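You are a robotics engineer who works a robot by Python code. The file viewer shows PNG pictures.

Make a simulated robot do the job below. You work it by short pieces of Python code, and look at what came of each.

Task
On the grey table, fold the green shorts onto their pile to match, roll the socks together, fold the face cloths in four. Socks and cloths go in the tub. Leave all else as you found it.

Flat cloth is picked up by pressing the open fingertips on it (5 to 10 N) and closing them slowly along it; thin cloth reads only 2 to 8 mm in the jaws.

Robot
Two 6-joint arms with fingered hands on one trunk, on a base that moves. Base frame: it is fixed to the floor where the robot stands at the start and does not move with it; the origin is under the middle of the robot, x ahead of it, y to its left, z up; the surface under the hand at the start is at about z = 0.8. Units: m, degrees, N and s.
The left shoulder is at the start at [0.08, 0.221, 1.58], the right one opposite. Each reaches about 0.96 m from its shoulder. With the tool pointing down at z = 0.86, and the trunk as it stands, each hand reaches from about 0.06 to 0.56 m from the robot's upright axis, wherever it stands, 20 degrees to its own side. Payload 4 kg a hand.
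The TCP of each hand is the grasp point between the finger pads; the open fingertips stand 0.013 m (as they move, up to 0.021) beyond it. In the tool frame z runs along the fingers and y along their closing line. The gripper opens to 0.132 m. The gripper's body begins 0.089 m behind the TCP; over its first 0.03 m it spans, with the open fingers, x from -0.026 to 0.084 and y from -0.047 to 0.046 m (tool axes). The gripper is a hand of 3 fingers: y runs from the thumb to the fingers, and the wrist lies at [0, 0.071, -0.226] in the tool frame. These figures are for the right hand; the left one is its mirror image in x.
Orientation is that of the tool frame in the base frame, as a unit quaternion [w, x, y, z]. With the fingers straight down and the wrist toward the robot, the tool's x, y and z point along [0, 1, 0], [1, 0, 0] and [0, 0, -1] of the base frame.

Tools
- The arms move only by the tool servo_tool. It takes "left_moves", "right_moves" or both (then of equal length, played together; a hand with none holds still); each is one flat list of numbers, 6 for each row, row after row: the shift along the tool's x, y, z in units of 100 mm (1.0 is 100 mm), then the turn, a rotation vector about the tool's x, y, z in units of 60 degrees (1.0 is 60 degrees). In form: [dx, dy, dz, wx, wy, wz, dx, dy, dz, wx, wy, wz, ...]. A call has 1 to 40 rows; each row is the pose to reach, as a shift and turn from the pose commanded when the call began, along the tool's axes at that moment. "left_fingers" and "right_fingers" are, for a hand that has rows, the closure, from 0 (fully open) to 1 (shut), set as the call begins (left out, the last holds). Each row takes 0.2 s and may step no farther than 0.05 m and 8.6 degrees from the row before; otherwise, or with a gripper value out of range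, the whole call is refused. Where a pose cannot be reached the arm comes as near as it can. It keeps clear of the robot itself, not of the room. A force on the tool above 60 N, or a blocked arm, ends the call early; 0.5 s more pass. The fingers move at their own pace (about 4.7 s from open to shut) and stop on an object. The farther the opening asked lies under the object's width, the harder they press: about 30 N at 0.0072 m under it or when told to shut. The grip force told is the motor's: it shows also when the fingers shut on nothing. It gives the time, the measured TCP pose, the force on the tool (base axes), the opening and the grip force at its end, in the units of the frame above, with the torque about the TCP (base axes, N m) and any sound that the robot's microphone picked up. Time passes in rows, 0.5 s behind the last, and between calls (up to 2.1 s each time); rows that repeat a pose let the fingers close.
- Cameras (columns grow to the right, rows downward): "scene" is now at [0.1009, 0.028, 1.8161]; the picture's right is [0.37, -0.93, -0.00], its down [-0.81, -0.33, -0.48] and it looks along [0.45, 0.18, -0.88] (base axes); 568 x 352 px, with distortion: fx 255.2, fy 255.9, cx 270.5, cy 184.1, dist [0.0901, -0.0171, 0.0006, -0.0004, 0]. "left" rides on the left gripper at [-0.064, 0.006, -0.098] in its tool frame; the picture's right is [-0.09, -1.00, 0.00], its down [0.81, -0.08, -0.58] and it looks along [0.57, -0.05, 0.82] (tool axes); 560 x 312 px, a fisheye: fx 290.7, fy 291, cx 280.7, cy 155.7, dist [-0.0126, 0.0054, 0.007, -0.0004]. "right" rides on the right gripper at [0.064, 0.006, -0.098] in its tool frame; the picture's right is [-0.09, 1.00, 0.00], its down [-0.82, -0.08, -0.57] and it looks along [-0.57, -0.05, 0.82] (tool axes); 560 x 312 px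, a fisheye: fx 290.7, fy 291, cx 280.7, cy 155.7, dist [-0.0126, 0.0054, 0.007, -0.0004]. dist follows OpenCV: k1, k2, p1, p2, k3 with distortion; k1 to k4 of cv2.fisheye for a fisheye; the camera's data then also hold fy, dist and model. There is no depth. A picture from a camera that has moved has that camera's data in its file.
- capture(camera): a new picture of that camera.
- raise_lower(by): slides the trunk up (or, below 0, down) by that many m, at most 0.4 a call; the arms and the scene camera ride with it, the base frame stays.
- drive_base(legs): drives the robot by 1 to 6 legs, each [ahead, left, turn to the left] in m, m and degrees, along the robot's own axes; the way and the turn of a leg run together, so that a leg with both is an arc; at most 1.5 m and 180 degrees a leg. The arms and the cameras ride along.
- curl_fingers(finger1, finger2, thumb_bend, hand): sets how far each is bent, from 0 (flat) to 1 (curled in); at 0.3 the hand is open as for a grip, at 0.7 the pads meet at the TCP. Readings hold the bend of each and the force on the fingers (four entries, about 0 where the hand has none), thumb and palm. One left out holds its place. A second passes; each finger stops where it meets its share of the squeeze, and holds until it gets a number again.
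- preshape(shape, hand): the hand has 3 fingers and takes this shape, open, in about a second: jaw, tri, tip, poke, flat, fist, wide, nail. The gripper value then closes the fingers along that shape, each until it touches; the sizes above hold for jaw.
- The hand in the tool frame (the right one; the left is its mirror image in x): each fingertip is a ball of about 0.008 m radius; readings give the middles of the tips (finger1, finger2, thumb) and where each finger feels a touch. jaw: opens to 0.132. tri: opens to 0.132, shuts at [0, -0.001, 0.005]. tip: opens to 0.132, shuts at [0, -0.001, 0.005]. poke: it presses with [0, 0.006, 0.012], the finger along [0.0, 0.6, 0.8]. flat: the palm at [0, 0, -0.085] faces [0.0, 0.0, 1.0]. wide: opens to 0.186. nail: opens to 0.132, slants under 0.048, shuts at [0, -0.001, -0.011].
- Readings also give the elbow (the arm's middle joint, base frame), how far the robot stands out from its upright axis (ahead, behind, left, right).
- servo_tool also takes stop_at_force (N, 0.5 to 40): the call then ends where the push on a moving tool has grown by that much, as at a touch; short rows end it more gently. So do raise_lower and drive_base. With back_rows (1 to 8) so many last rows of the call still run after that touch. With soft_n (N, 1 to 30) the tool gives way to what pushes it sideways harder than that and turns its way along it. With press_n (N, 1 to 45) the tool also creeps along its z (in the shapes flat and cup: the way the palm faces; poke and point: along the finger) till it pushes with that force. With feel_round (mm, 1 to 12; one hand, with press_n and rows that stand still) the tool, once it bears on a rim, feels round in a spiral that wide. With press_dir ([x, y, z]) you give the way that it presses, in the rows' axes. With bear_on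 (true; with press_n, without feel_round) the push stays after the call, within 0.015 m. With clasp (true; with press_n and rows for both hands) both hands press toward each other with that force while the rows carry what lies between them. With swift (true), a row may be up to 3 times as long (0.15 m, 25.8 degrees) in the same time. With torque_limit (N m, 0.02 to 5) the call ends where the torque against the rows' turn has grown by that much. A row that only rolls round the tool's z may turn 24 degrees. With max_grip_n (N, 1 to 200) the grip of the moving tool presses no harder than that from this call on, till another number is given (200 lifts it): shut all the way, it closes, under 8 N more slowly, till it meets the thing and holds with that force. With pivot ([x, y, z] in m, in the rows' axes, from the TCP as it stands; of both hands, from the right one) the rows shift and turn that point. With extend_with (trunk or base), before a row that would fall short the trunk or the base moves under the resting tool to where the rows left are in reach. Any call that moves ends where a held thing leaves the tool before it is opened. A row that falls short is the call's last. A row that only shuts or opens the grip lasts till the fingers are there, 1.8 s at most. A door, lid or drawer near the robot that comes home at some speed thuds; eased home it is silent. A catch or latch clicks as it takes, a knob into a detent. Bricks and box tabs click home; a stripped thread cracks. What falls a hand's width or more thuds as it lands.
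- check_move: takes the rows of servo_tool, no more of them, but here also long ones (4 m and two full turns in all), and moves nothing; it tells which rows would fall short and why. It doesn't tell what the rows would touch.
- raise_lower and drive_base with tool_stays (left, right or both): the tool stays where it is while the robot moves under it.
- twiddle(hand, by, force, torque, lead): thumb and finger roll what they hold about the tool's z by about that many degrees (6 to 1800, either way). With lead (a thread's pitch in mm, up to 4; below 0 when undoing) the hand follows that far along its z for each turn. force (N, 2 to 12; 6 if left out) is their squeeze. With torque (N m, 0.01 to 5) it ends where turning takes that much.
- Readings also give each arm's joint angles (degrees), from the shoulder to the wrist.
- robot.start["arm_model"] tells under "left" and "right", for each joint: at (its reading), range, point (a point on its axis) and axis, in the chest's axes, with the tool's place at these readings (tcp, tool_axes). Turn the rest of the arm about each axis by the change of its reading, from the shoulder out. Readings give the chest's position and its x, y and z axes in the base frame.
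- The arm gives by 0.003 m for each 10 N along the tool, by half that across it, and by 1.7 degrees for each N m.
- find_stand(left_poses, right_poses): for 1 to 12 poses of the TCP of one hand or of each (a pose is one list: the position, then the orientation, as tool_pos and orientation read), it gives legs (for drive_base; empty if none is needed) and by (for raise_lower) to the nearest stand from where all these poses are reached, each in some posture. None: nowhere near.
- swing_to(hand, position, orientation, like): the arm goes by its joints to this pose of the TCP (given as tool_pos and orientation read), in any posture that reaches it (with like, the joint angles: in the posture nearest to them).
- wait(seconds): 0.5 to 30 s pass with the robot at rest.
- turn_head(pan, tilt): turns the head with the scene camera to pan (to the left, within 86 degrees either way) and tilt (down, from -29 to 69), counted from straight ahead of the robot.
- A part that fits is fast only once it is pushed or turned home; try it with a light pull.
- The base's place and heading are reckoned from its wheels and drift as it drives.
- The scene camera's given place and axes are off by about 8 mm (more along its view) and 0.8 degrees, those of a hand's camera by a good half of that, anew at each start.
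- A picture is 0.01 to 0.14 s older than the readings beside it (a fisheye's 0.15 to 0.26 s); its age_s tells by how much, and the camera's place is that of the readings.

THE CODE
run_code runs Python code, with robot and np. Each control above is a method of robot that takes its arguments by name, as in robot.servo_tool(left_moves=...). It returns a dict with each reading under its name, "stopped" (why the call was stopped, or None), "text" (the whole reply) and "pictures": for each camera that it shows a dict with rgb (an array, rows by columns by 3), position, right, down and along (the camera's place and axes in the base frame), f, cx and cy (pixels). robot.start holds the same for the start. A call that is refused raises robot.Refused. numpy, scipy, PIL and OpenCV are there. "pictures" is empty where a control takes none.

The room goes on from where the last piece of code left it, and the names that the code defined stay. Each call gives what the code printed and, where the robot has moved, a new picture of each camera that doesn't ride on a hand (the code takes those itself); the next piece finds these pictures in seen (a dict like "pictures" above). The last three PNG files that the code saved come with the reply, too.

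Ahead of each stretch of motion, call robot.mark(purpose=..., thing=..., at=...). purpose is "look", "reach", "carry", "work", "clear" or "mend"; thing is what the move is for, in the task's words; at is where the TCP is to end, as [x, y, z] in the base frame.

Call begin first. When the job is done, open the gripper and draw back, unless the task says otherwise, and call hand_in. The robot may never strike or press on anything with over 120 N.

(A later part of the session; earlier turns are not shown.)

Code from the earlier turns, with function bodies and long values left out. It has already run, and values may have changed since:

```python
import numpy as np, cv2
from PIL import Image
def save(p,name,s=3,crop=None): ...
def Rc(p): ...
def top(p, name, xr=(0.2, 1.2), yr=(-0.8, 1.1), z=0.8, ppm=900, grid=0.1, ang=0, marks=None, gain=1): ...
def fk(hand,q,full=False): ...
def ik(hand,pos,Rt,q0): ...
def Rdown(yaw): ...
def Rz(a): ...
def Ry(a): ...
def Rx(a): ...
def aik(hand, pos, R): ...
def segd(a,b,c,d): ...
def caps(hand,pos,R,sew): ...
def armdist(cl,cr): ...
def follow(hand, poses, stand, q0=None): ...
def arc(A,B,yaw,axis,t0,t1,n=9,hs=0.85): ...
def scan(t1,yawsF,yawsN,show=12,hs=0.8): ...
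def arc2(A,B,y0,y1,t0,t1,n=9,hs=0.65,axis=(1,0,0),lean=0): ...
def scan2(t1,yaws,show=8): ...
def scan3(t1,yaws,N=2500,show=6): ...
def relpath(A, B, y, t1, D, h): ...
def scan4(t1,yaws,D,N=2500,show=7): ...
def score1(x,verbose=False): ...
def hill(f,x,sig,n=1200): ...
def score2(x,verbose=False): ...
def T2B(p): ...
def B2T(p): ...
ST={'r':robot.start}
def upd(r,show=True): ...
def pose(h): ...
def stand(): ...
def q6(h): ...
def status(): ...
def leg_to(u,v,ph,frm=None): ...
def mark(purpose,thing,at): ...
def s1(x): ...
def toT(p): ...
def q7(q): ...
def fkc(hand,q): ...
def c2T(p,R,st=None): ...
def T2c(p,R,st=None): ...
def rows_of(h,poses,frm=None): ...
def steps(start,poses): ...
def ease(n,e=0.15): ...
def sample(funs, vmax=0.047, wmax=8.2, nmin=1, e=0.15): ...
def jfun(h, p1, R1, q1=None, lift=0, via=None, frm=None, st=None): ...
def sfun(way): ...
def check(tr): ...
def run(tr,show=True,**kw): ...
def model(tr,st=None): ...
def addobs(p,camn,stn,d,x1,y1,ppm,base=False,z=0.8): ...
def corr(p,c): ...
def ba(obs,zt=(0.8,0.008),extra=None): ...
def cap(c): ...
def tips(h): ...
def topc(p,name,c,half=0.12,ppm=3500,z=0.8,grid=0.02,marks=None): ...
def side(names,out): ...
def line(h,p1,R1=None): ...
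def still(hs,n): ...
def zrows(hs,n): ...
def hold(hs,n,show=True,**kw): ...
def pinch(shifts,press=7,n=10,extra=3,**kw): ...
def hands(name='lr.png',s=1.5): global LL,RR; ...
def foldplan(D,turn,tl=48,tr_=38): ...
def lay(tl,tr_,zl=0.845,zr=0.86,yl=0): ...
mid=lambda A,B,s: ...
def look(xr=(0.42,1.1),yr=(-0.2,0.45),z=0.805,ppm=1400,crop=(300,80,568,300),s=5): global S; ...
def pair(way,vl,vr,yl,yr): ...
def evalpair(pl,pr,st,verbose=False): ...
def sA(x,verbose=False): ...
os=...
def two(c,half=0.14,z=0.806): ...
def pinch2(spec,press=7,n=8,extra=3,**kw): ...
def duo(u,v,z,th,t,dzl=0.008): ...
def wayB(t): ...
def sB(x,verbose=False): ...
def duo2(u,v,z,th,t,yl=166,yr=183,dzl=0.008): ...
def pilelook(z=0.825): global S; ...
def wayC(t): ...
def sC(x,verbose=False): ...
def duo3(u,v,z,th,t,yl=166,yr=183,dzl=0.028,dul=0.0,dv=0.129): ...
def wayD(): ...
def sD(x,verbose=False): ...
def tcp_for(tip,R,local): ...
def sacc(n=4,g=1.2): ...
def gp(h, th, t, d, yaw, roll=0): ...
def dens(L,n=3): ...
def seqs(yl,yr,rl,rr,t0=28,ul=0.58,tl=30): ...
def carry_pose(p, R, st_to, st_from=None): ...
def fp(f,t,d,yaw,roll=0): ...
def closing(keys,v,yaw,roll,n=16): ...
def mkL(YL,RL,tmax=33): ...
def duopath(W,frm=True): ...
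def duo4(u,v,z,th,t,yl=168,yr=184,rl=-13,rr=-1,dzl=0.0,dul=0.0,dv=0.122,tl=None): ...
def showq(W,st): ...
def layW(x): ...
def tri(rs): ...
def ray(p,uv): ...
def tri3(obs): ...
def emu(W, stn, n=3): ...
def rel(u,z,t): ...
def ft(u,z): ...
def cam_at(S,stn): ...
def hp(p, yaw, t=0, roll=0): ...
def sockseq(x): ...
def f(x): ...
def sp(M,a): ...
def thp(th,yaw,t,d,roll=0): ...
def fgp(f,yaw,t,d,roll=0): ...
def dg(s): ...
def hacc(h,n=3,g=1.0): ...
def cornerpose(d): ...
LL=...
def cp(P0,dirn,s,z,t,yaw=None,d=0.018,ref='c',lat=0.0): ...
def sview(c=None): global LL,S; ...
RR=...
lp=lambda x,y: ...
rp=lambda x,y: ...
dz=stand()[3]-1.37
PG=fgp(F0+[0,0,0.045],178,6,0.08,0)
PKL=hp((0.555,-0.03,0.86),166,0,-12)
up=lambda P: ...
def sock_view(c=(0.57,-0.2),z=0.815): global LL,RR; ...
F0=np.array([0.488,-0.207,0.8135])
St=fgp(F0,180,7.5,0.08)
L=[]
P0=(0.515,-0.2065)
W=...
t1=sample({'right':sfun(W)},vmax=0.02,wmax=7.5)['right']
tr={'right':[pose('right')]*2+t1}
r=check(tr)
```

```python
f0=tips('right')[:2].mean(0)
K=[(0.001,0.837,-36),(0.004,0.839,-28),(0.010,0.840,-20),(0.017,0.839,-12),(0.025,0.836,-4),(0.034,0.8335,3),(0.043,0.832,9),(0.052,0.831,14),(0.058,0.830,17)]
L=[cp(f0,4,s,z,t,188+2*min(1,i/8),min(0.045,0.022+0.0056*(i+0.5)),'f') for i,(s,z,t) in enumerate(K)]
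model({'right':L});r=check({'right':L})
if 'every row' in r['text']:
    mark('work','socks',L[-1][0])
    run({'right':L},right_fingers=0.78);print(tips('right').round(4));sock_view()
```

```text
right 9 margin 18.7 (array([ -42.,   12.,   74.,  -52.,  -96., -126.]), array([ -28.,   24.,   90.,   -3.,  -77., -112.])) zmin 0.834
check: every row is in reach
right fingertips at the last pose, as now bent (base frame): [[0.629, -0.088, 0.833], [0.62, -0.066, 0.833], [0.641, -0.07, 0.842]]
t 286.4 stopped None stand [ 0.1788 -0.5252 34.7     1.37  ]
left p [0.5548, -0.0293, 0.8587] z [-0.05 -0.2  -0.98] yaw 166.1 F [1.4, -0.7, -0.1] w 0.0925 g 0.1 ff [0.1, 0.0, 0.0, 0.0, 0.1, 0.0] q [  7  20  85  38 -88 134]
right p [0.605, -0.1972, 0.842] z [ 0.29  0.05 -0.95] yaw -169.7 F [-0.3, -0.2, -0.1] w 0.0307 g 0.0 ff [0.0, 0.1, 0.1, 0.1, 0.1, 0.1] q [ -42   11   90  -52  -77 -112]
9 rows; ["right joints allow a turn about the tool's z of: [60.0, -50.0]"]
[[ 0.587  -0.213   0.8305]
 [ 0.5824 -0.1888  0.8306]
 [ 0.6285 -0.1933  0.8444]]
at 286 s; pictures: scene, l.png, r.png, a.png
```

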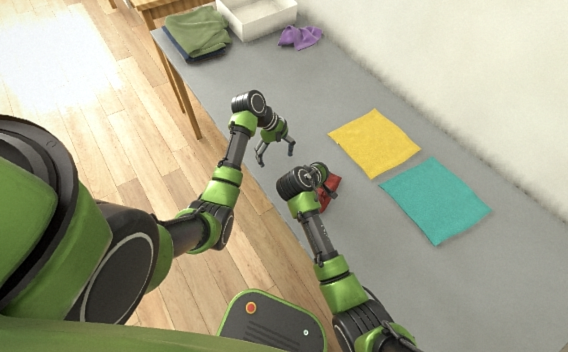

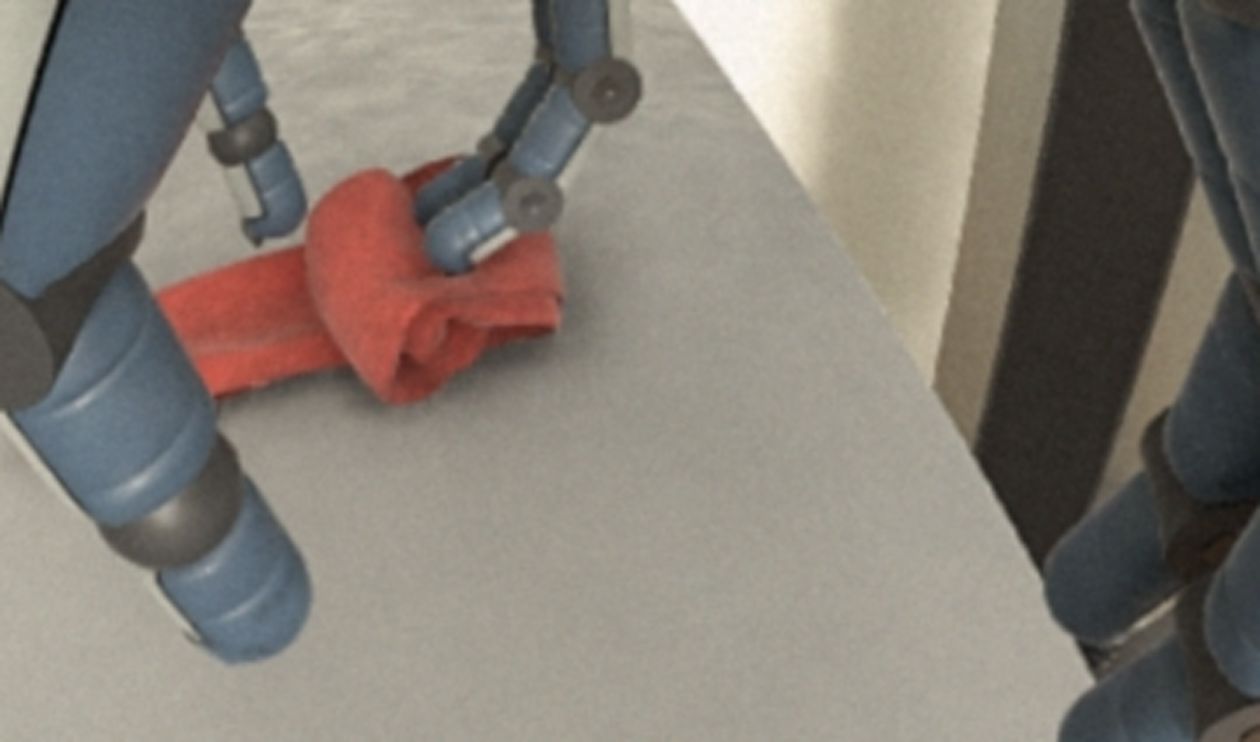

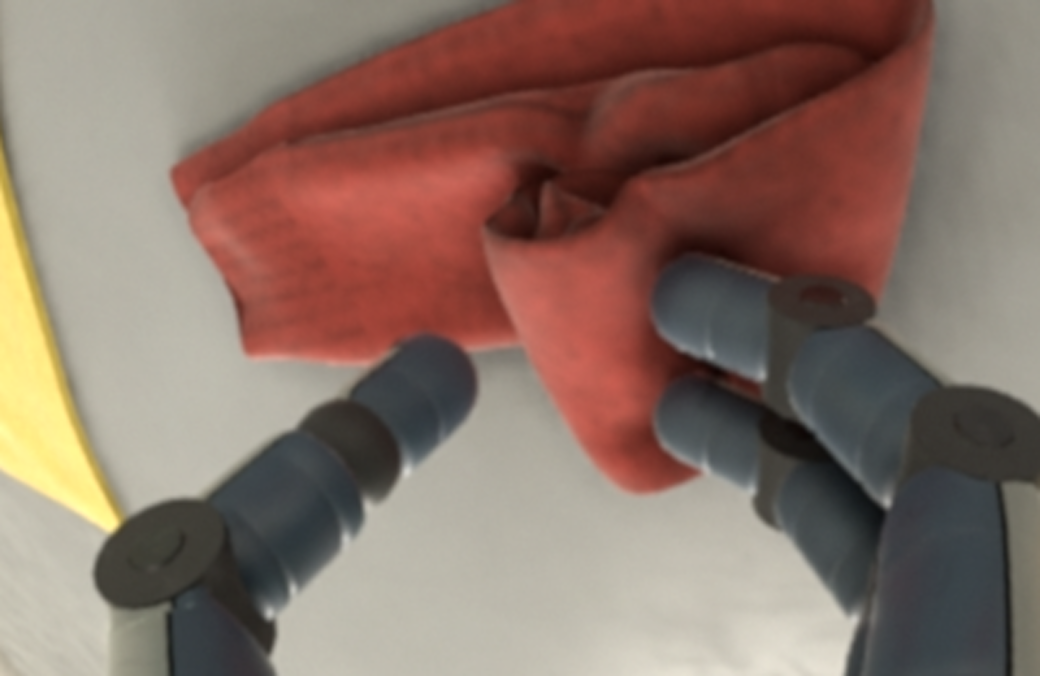

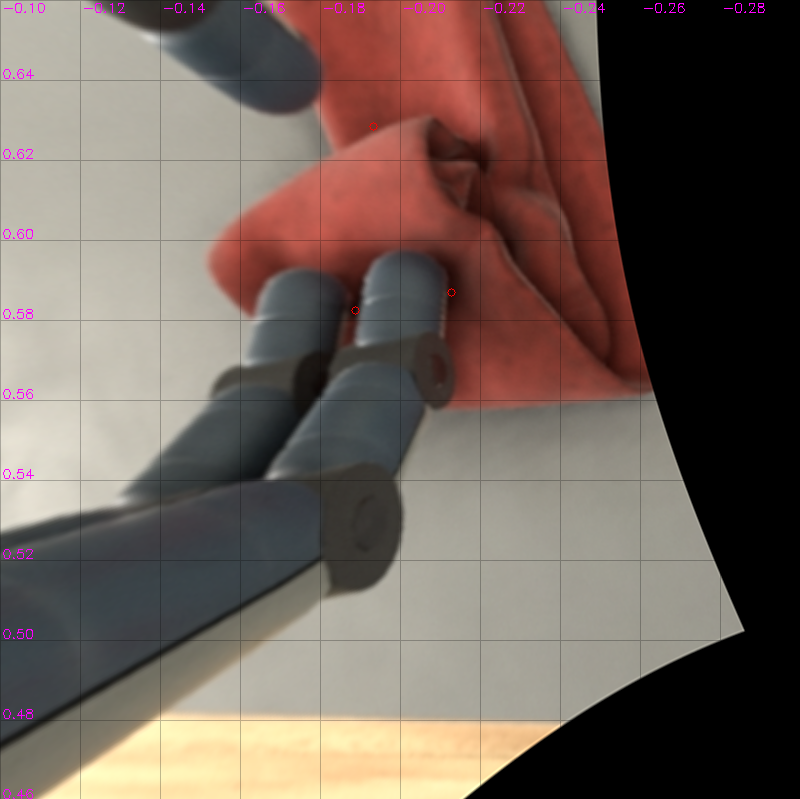

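```python
G=fgp((0.583,-0.2005,0.8185),199,25,0.046)
t1=sample({'right':line('right',*G)},vmax=0.008,wmax=5)['right']
C0_=(0.600,-0.1945)
def cc(u,v,z,t,yaw=198): return tcp_for((u,v,z),hp((0,0,0),yaw,t)[1],[0,0,0.0045]),hp((0,0,0),yaw,t)[1]
Gc=cc(0.600,-0.1947,0.827,25,199)
t2=[(G[0]+(Gc[0]-G[0])*min(1,(i+1)/4),G[1]) for i in range(5)]
W=[Gc,cc(0.592,-0.20,0.848,10),cc(0.572,-0.211,0.858,-12),cc(0.556,-0.218,0.846,-31),cc(0.553,-0.220,0.831,-43)]
t3=sample({'right':sfun(W)},vmax=0.02,wmax=7.8)['right']
al=t1+t2+t3;model({'right':al,'left':[pose('left')]*len(al)});r=check({'right':al})
if 'every row' in r['text']:
    mark('work','socks',W[-1][0])
    run({'right':t1},False)
    run({'right':t2+t3},right_fingers=1.0,max_grip_n=10);print(tips('right').round(4));sock_view()
```

```text
right 18 margin 18.0 (array([ -44.,    7.,   66.,  -59.,  -97., -139.]), array([ -24.,   29.,   95.,    2.,  -66., -110.])) zmin 0.831
left 18 margin 27.6 (array([  7.,  20.,  84.,  38., -87., 133.]), array([  7.,  20.,  84.,  38., -87., 133.])) zmin 0.859
armdist 0.069
check: every row is in reach
right fingertips at the last pose, as now bent (base frame): [[0.577, -0.125, 0.845], [0.565, -0.104, 0.846], [0.602, -0.097, 0.814]]
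3 rows; ["right joints allow a turn about the tool's z of: [80.0, -40.0]"]
t 291.2 stopped None stand [ 0.1788 -0.5252 34.7     1.3701]
left p [0.5546, -0.0296, 0.8589] z [-0.05 -0.2  -0.98] yaw 166.1 F [1.1, -0.3, 0.0] w 0.0925 g 0.0 ff [0.0, 0.1, 0.1, 0.0, 0.0, 0.0] q [  7  20  86  38 -88 134]
right p [0.5561, -0.2189, 0.8337] z [-0.65 -0.22 -0.73] yaw -161.9 F [-1.4, -1.3, 2.2] w 0.0 g 10.5 ff [0.0, 0.0, 0.1, 0.0, 0.1, 0.0] q [ -25   28   67    2  -97 -139]
15 rows; ["right joints allow a turn about the tool's z of: [50.0, -30.0]"]
[[ 0.5514 -0.2332  0.832 ]
 [ 0.5497 -0.2083  0.8311]
 [ 0.5576 -0.2184  0.8258]]
at 291 s; pictures: scene, l.png, r.png, a.png
```

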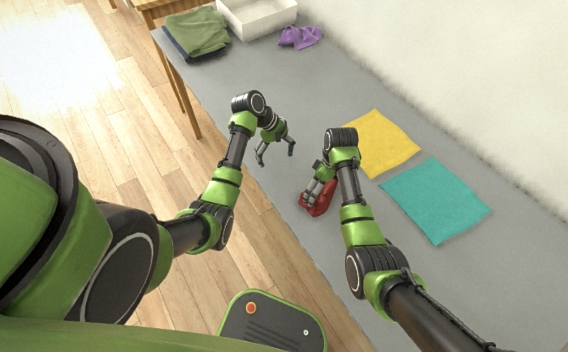

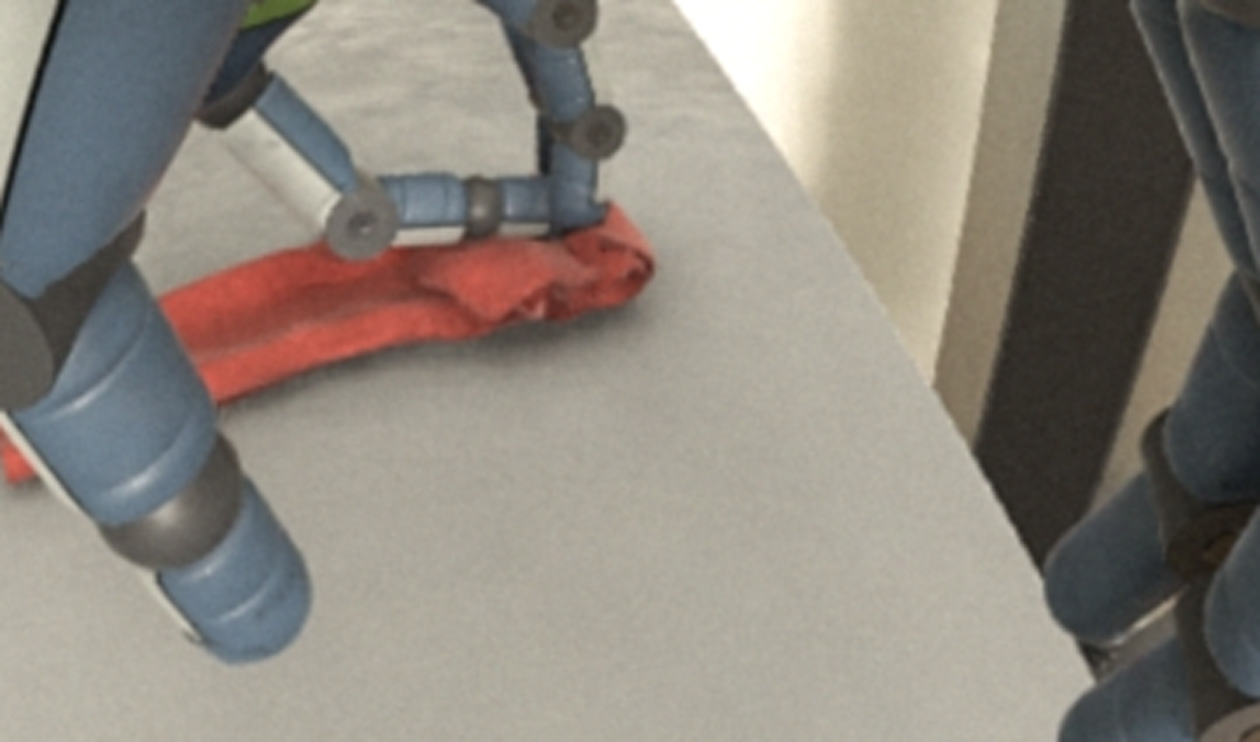

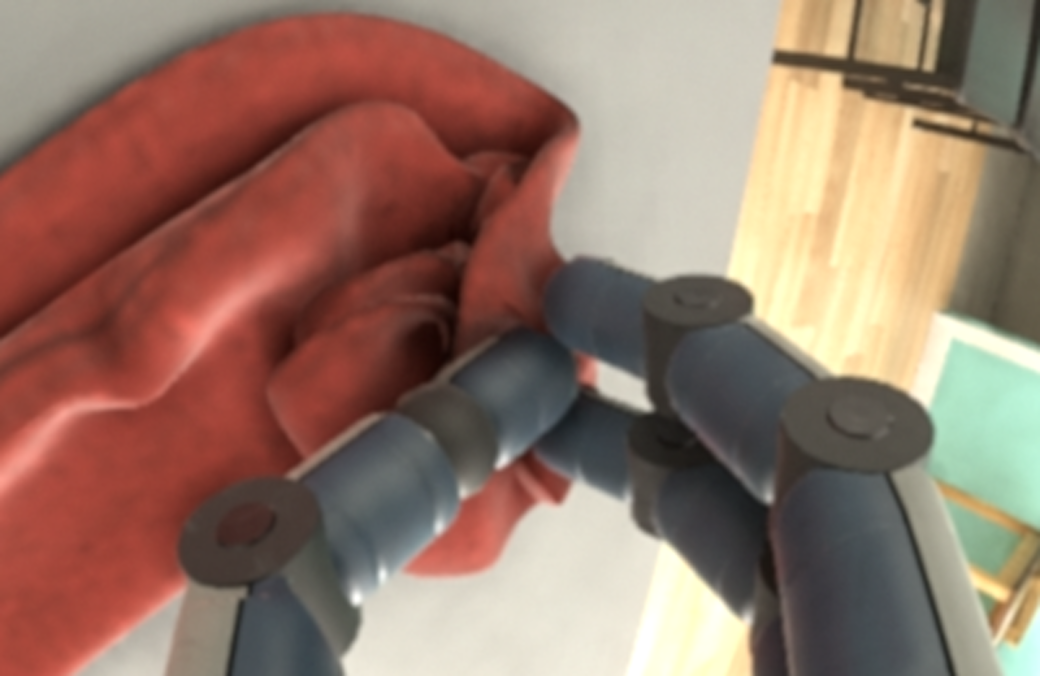

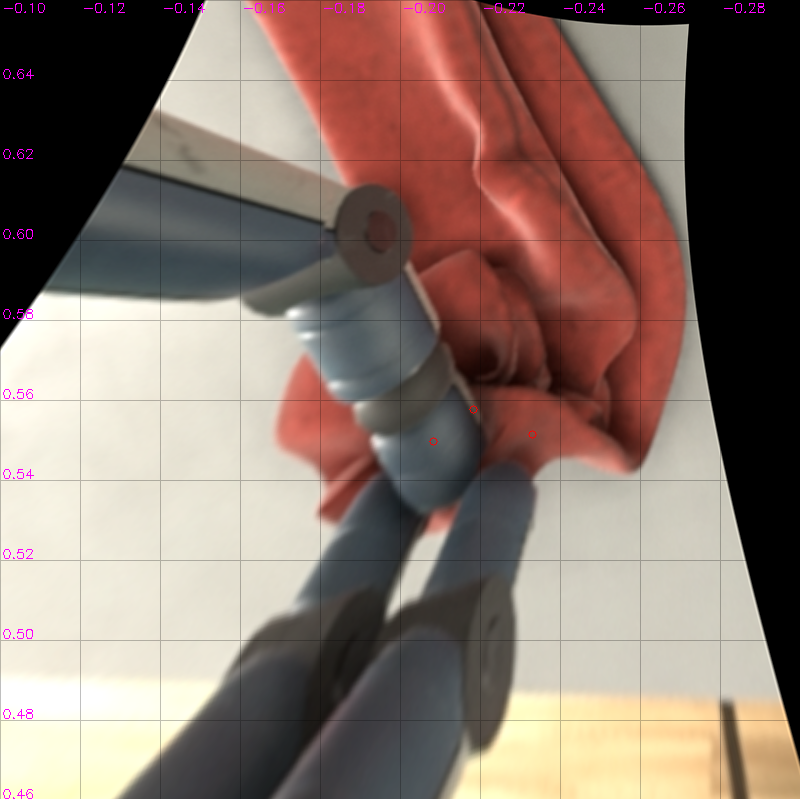

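```python
p0,R0_=pose('right')
E=hp((0.575,-0.21,0.875),192,0)
tr=sample({'right':sfun([(p0,R0_),(p0+[0.003,0,0.015],hp((0,0,0),197,-32)[1]),((0.567,-0.214,0.865),hp((0,0,0),195,-16)[1]),E])},vmax=0.02,wmax=7,nmin=9)
r=check(tr)
if 'every row' in r['text']:
    mark('mend','socks',E[0])
    run(tr,right_fingers=0.5);sock_view((0.6,-0.2),0.812)
```

```text
check: every row is in reach
right fingertips at the last pose, as now bent (base frame): [[0.606, -0.105, 0.868], [0.601, -0.081, 0.871], [0.612, -0.089, 0.87]]
t 293.5 stopped None stand [ 0.1788 -0.5252 34.7     1.3701]
left p [0.5547, -0.0294, 0.8588] z [-0.05 -0.2  -0.98] yaw 166.1 F [1.2, -0.1, 0.1] w 0.0925 g 0.0 ff [0.0, 0.1, 0.0, 0.0, 0.1, 0.0] q [  7  20  85  38 -88 134]
right p [0.5746, -0.2102, 0.875] z [ 0.01  0.   -1.  ] yaw -168.1 F [0.4, -0.5, 0.2] w 0.0659 g 0.1 ff [0.0, 0.0, 0.0, 0.0, 0.0, 0.1] q [ -38   13   98  -35  -89 -125]
9 rows; ["right joints allow a turn about the tool's z of: [40.0, -40.0]"]
at 293 s; pictures: scene, l.png, r.png, a.png
```

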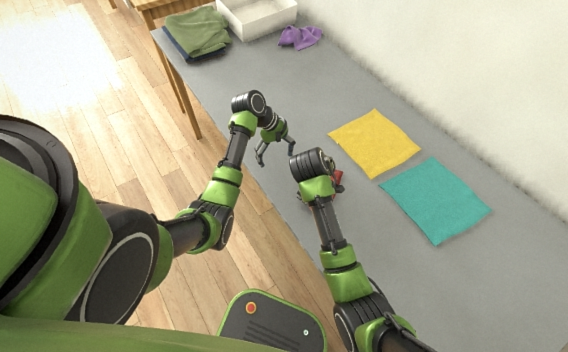

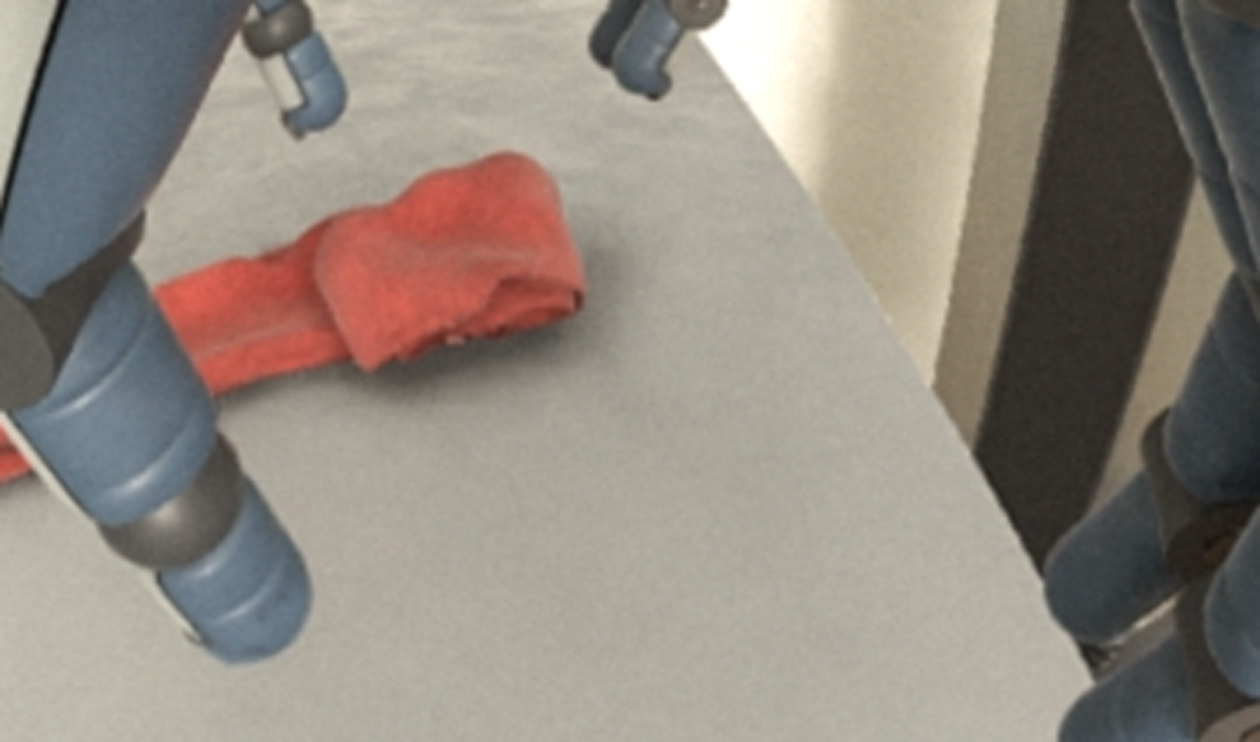

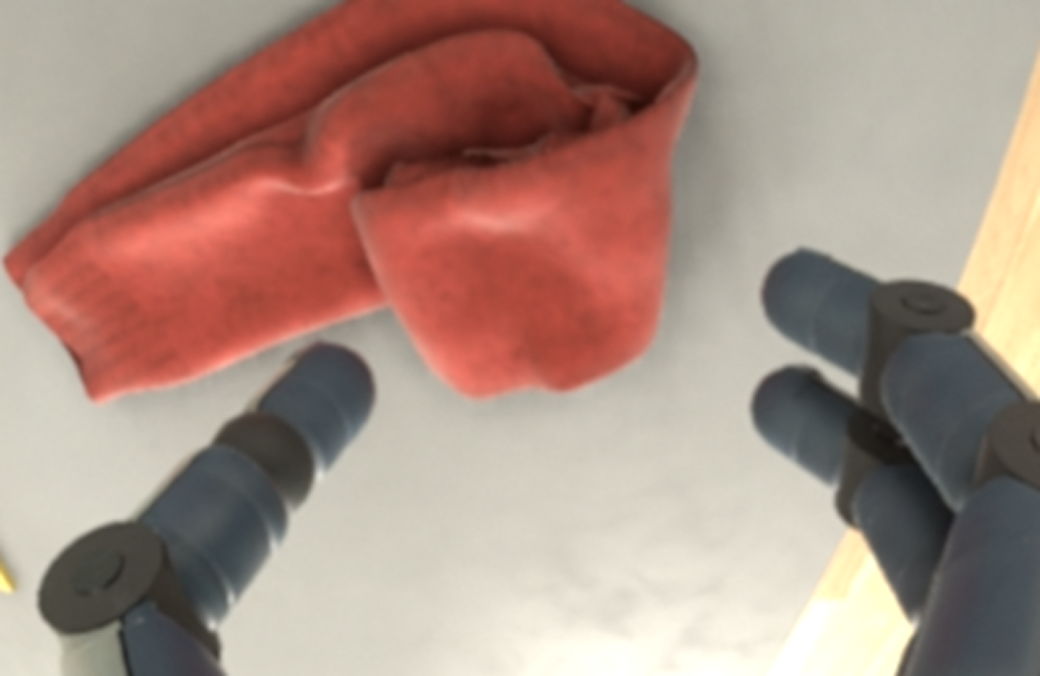

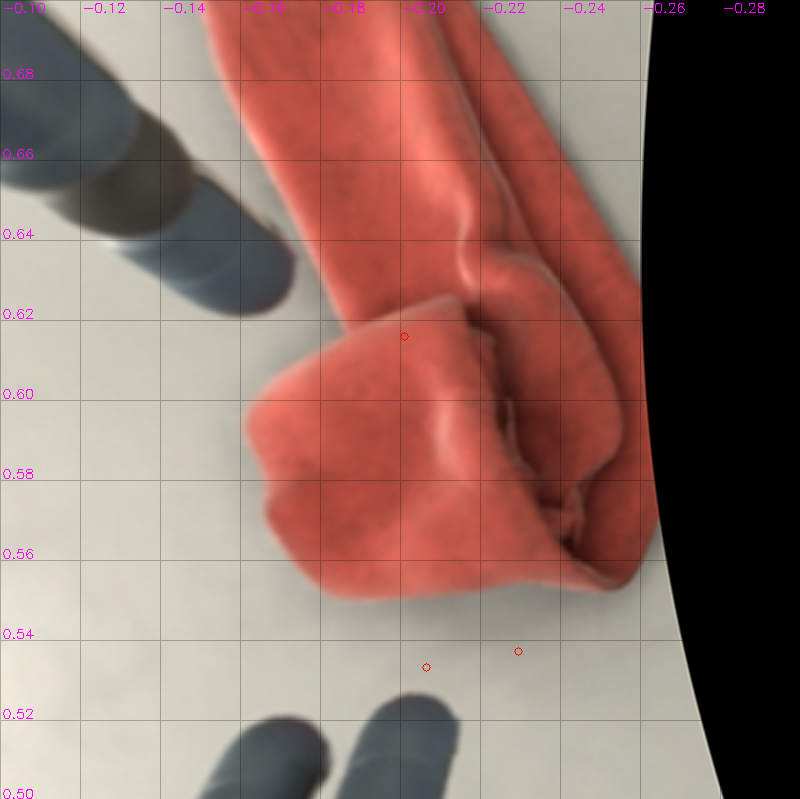

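```python
lp=lambda x,y:(469.5-x/3.5,311.5-y/3.5)
rp=lambda x,y:(60+x/2.6,y/2.6)
print('front left',tri3([(LL,lp(370,370)),(RR,rp(468,396))]))
print('front right',tri3([(LL,lp(335,217)),(RR,rp(355,197))]))
print('rear left',tri3([(LL,lp(583,295)),(RR,rp(652,345))]))
for uv in[(315,270),(345,335)]:
    o=LL['position'];d=ray(LL,lp(*uv))[0];print('front silhouette',uv,[(o+d*(v-o[1])/d[1]).round(3).tolist() for v in(-0.175,-0.19,-0.205)])
print(LL['position'],RR['position'])
```

```text
front left (array([ 0.6002, -0.16  ,  0.8114]), [0.0047, 0.0047])
front right (array([ 0.6193, -0.22  ,  0.8271]), [0.0014, 0.0014])
rear left (array([ 0.5509, -0.1839,  0.8139]), [0.0003, 0.0003])
front silhouette (315, 270) [[0.617, -0.175, 0.833], [0.62, -0.19, 0.825], [0.623, -0.205, 0.818]]
front silhouette (345, 335) [[0.612, -0.175, 0.814], [0.615, -0.19, 0.805], [0.618, -0.205, 0.796]]
[0.5696 0.0472 0.9415] [ 0.5799 -0.2759  0.9744]
at 293 s; pictures: none, as the robot has not moved
```

```python
F0=np.array([0.539,-0.2105,0.8112]);YW=195
St=fgp(F0,YW,6,0.092)
tr=sample({'right':sfun([pose('right'),(St[0]+[0,0,0.03],St[1]),St])},vmax=0.022)
e=Rz(YW-180)@[1,0,0];L=[]
for i in range(14):
    d=max(0.028,0.092-0.0056*(i+1));k=(0.092-d)/0.064
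    L.append(fgp(F0+0.017*k*e+[0,0,0.0065*k*k],YW,6+3*k,d))
r=check({'right':tr['right']+L})
if 'every row' in r['text']:
    mark('work','socks',L[-1][0])
    run(tr,False,right_fingers=0.425);print(tips('right').round(4))
    run({'right':L},right_fingers=1.0,max_grip_n=10);print(tips('right').round(4));sock_view((0.6,-0.2),0.815)
```

```text
check: every row is in reach
right fingertips at the last pose, as now bent (base frame): [[0.567, -0.114, 0.813], [0.557, -0.092, 0.813], [0.635, -0.067, 0.827]]
3 rows; ["right joints allow a turn about the tool's z of: [60.0, -40.0]"]
[[ 0.5427 -0.2229  0.8118]
 [ 0.5356 -0.199   0.811 ]
 [ 0.6288 -0.1874  0.8211]]
t 298.0 stopped None stand [ 0.1788 -0.5252 34.7     1.37  ]
left p [0.5548, -0.0294, 0.8588] z [-0.05 -0.2  -0.98] yaw 166.1 F [1.1, -0.1, 0.2] w 0.0925 g 0.0 ff [0.0, 0.0, 0.0, 0.0, 0.0, 0.0] q [  7  20  85  38 -88 134]
right p [0.5679, -0.2021, 0.8246] z [ 0.15  0.05 -0.99] yaw -165.2 F [0.5, -0.1, -0.1] w 0.0036 g 10.1 ff [0.0, 0.1, 0.1, 0.0, 0.0, 0.0] q [ -43   10   92  -43  -78 -117]
14 rows; ["right joints allow a turn about the tool's z of: [60.0, -40.0]"]
[[ 0.564  -0.2151  0.8169]
 [ 0.558  -0.1918  0.8172]
 [ 0.5856 -0.1977  0.8231]]
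at 299 s; pictures: scene, l.png, r.png, a.png
```

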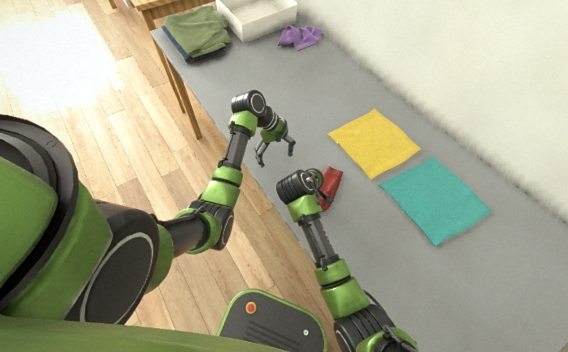

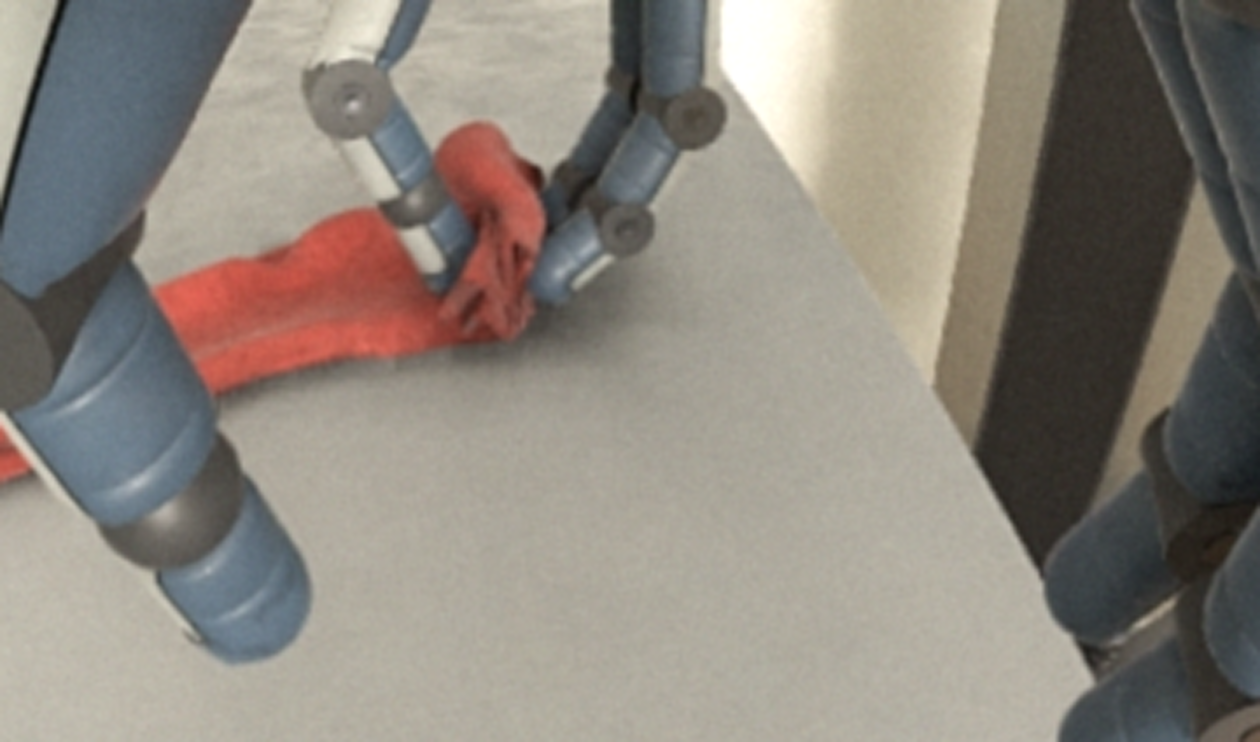

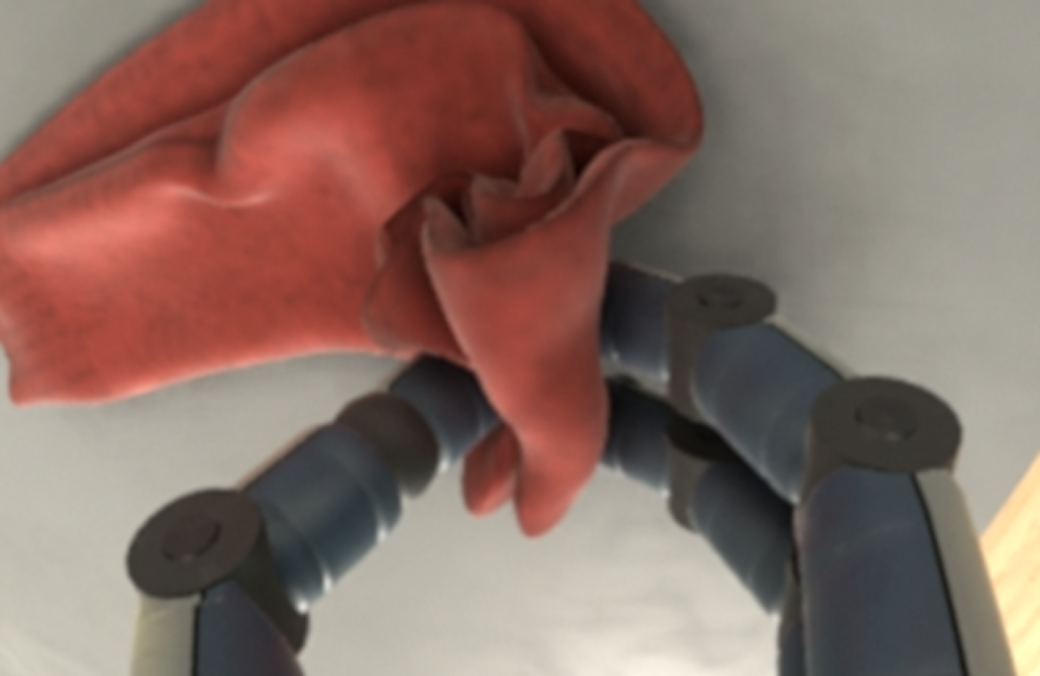

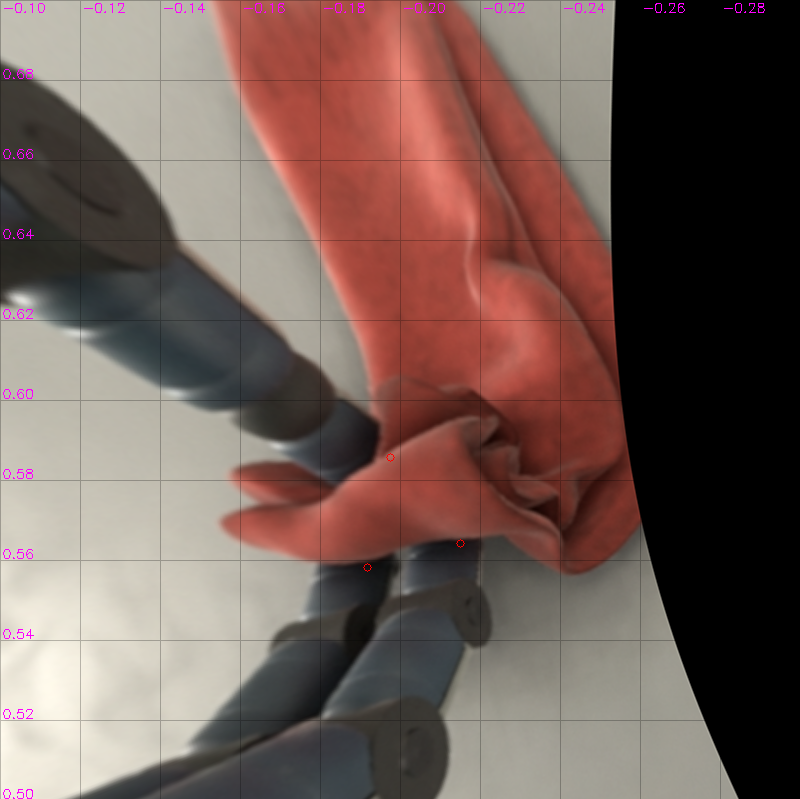

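```python
W=[pose('right'),cc(0.575,-0.203,0.828,-2,196),cc(0.583,-0.208,0.832,-22,199),cc(0.592,-0.211,0.829,-43,201)]
t1=sample({'right':sfun(W)},vmax=0.02,wmax=7.8)['right']
p,R=t1[-1];f0=p+R@[0,0.011,0.005]
K=[(0.001,0.836,-37),(0.003,0.836,-30),(0.006,0.835,-23),(0.009,0.834,-18),(0.012,0.8325,-14),(0.016,0.831,-9),(0.02,0.829,-3),(0.023,0.828,3)]
L=[cp(f0,18,s,z,t,201,min(0.062,0.022+0.0056*(i+0.5)),'f') for i,(s,z,t) in enumerate(K)]
al=t1+L;model({'right':al,'left':[pose('left')]*len(al)});r=check({'right':al})
if 'every row' in r['text']:
    mark('work','socks',L[-1][0])
    run({'right':t1},False);sock_view((0.6,-0.2),0.815);side(['l.png','r.png'],'m.png')
    if ST['r']['stopped'] is None:
        run({'right':L},right_fingers=0.65)
    print(tips('right').round(4));sock_view((0.62,-0.2),0.815);side(['l.png','r.png'],'n.png');os.remove('l.png');os.remove('r.png')
```

```text
right 16 margin 22.6 (array([ -40.,   12.,   55.,  -38.,  -92., -144.]), array([ -22.,   35.,   91.,    2.,  -72., -121.])) zmin 0.829
left 16 margin 27.6 (array([  7.,  20.,  84.,  38., -87., 133.]), array([  7.,  20.,  84.,  38., -87., 133.])) zmin 0.859
armdist 0.078
check: every row is in reach
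right fingertips at the last pose, as now bent (base frame): [[0.661, -0.08, 0.828], [0.649, -0.059, 0.828], [0.675, -0.056, 0.832]]
8 rows; ["right joints allow a turn about the tool's z of: [50.0, -30.0]"]
t 303.8 stopped None stand [ 0.1788 -0.5252 34.7     1.3701]
left p [0.5548, -0.0295, 0.8587] z [-0.05 -0.2  -0.98] yaw 166.1 F [1.0, -0.4, 0.4] w 0.0925 g 0.2 ff [0.1, 0.0, 0.0, 0.0, 0.0, 0.0] q [  7  20  85  38 -88 134]
right p [0.6352, -0.1963, 0.8351] z [ 0.05  0.02 -1.  ] yaw -159.1 F [-0.3, -0.6, 0.3] w 0.0459 g 0.1 ff [0.0, 0.0, 0.0, 0.0, 0.0, 0.0] q [ -32   15   88  -31  -72 -133]
8 rows; ["right joints allow a turn about the tool's z of: [80.0, -30.0]"]
[[ 0.6108 -0.2188  0.8278]
 [ 0.6027 -0.1955  0.8287]
 [ 0.6649 -0.1846  0.8329]]
at 305 s; pictures: scene, a.png
```

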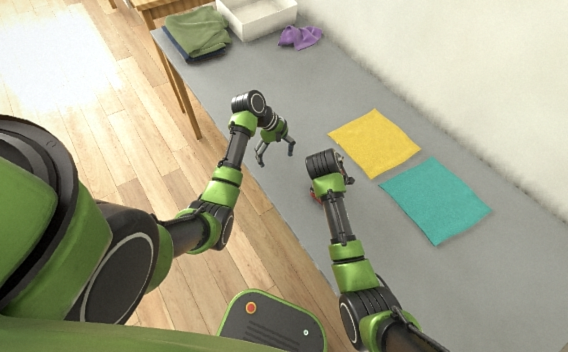

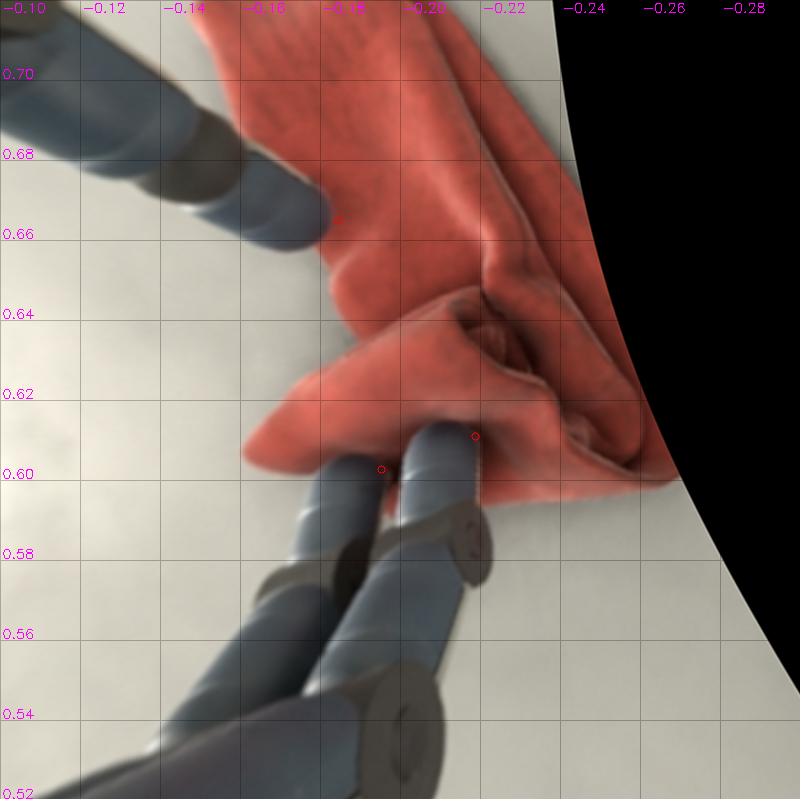

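```python
for n in('m.png',):
    try: Image.open(n).save('m2.png')
    except Exception as e: print(e)
def sock_view(c=(0.57,-0.2),z=0.815,xl=(30,390)):
    global LL,RR
    LL=hacc('left',2,1.1);im=LL['rgb'][100:312,xl[0]+80:xl[1]+130][::-1,::-1];Image.fromarray(cv2.resize(im,None,fx=3.5,fy=3.5,interpolation=cv2.INTER_CUBIC)).save('l.png')
    RR=hacc('right',2,1.1);save(RR,'r.png',2.6,(60,0,460,260))
    if c is not None: topc(RR,'a.png',c,half=0.1,ppm=4000,marks=tips('right'),z=z,grid=0.02)
sock_view(None)
```

```text
at 305 s; pictures: l.png, r.png
```

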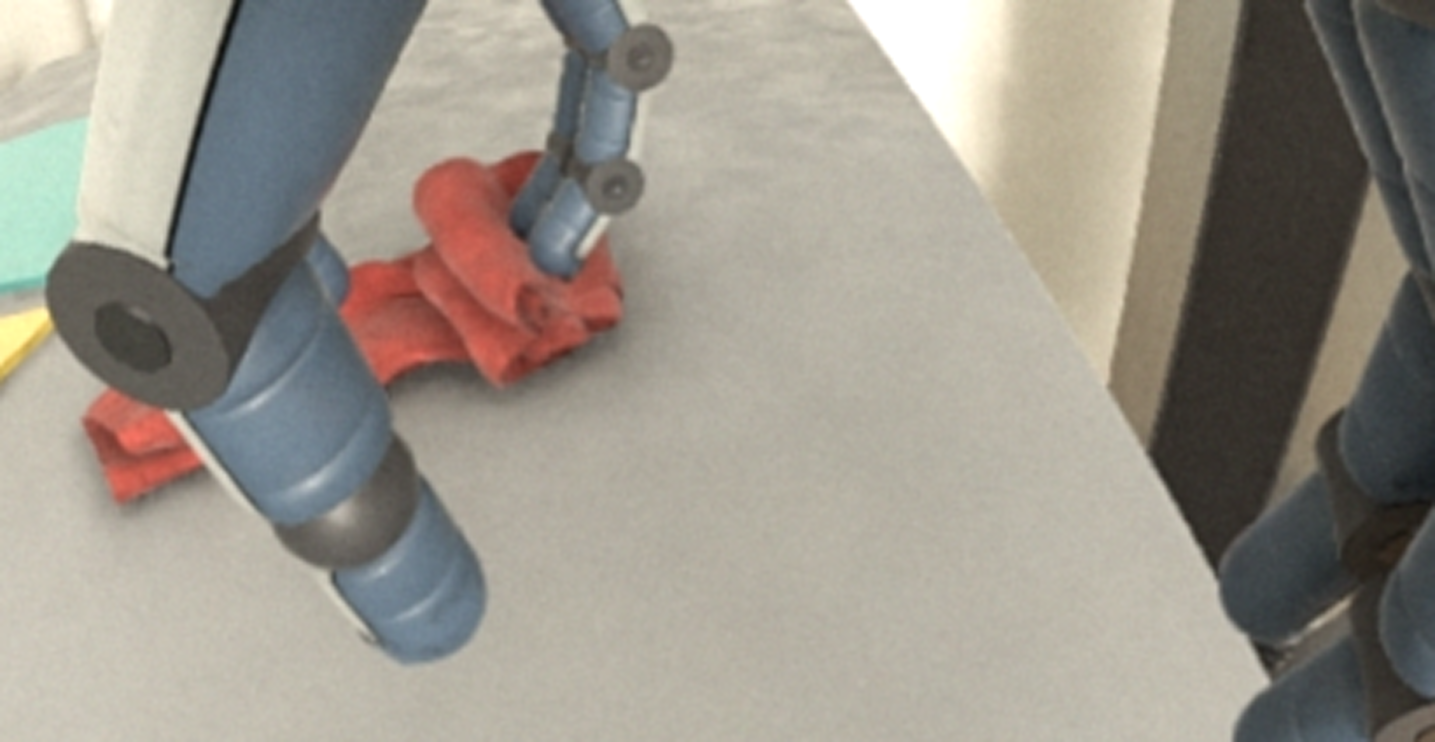

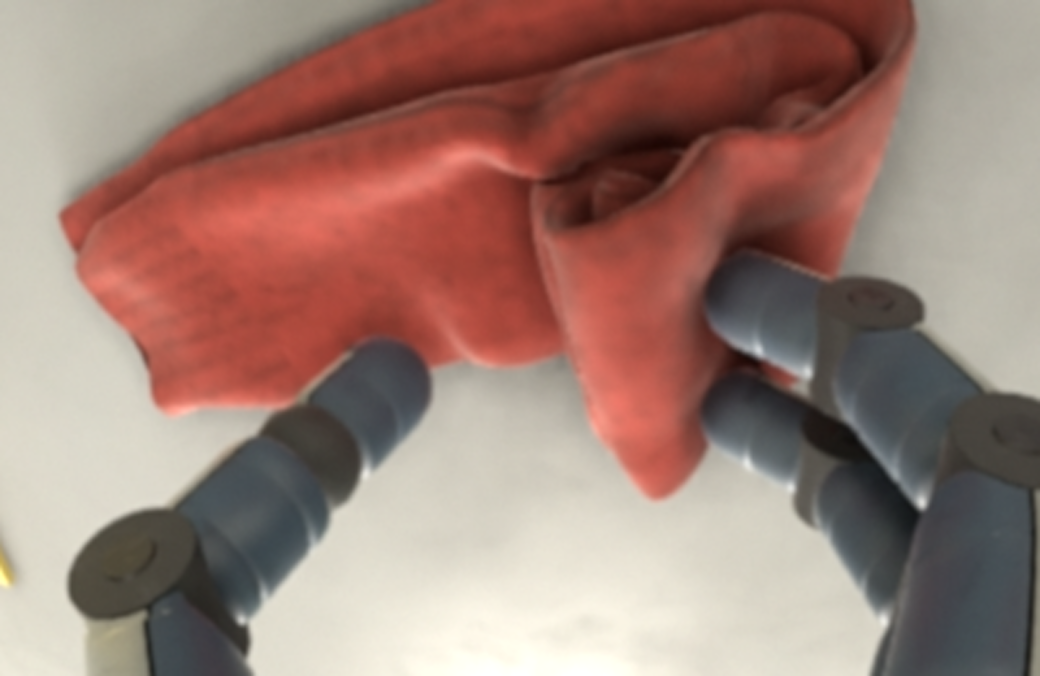

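```python
lp=lambda x,y:(519.5-x/3.5,311.5-y/3.5)
o=LL['position']
for nm,uv in[('upper front',(440,245)),('upper front',(480,295)),('dent',(445,260)),('dent',(490,310)),('lower front',(420,285)),('lower front',(460,335)),('lower tip',(505,385))]:
    d=ray(LL,lp(*uv))[0];print(nm,uv,[(o+d*(v-o[1])/d[1]).round(3).tolist() for v in(-0.17,-0.185,-0.2,-0.215)])
print('upper left tip',tri3([(LL,lp(525,292)),(RR,rp(655,497))]))
print('upper right end',tri3([(LL,lp(440,165)),(RR,rp(548,228))]))
```

```text
upper front (440, 245) [[0.627, -0.17, 0.843], [0.631, -0.185, 0.837], [0.635, -0.2, 0.83], [0.638, -0.215, 0.823]]
upper front (480, 295) [[0.619, -0.17, 0.829], [0.623, -0.185, 0.821], [0.626, -0.2, 0.813], [0.63, -0.215, 0.805]]
dent (445, 260) [[0.626, -0.17, 0.839], [0.63, -0.185, 0.832], [0.634, -0.2, 0.825], [0.638, -0.215, 0.818]]
dent (490, 310) [[0.618, -0.17, 0.824], [0.621, -0.185, 0.816], [0.624, -0.2, 0.808], [0.628, -0.215, 0.8]]
lower front (420, 285) [[0.634, -0.17, 0.834], [0.638, -0.185, 0.826], [0.642, -0.2, 0.819], [0.647, -0.215, 0.811]]
lower front (460, 335) [[0.626, -0.17, 0.818], [0.63, -0.185, 0.81], [0.634, -0.2, 0.801], [0.638, -0.215, 0.793]]
lower tip (505, 385) [[0.618, -0.17, 0.802], [0.621, -0.185, 0.793], [0.624, -0.2, 0.783], [0.627, -0.215, 0.774]]
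upper left tip (array([ 0.6096, -0.1716,  0.8271]), [0.001, 0.001])
upper right end (array([ 0.6408, -0.2253,  0.8433]), [0.0039, 0.0039])
at 305 s; pictures: none, as the robot has not moved
```

```python
f0=tips('right')[:2].mean(0);L=[]
for i in range(10):
    d=max(0.024,0.062-0.0056*(i+1));k=(0.062-d)/0.038
    L.append(cp(f0,20,0.002*k,0.8285,np.interp(k,[0,0.4,1],[3,-2.5,-5]),201,d,'f',lat=-0.003*k))
r=check({'right':L})
if 'every row' in r['text']:
    mark('work','socks',(0.55,-0.22,0.865))
    run({'right':L},right_fingers=1.0,max_grip_n=12);print(tips('right').round(4))
    if ST['r']['right_gripper_width']>0.001:
        W=[pose('right'),cc(0.612,-0.209,0.848,-12,200),cc(0.585,-0.216,0.862,-26,198),cc(0.548,-0.224,0.862,-36,197)]
        tr=sample({'right':sfun(W)},vmax=0.018,wmax=7.8);r=check(tr)
        if 'every row' in r['text']: run(tr)
    sock_view((0.6,-0.2),0.81)
```

```text
check: every row is in reach
right fingertips at the last pose, as now bent (base frame): [[0.629, -0.104, 0.829], [0.616, -0.084, 0.829], [0.676, -0.06, 0.825]]
t 307.5 stopped None stand [ 0.1788 -0.5252 34.7     1.37  ]
left p [0.5548, -0.0295, 0.8588] z [-0.05 -0.2  -0.98] yaw 166.1 F [0.9, -0.5, 0.4] w 0.0925 g 0.1 ff [0.0, 0.0, 0.0, 0.0, 0.0, 0.1] q [  7  20  85  38 -88 134]
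right p [0.6209, -0.2047, 0.832] z [-0.08 -0.03 -1.  ] yaw -159.0 F [0.0, -0.1, 1.1] w 0.0 g 11.6 ff [0.0, 0.0, 0.1, 0.0, 0.1, 0.1] q [ -31   16   87  -24  -78 -136]
10 rows; ["right joints allow a turn about the tool's z of: [70.0, -30.0]"]
[[ 0.6169 -0.2185  0.8253]
 [ 0.6081 -0.1968  0.8269]
 [ 0.6286 -0.2021  0.8264]]
at 310 s; pictures: scene, l.png, r.png, a.png
```

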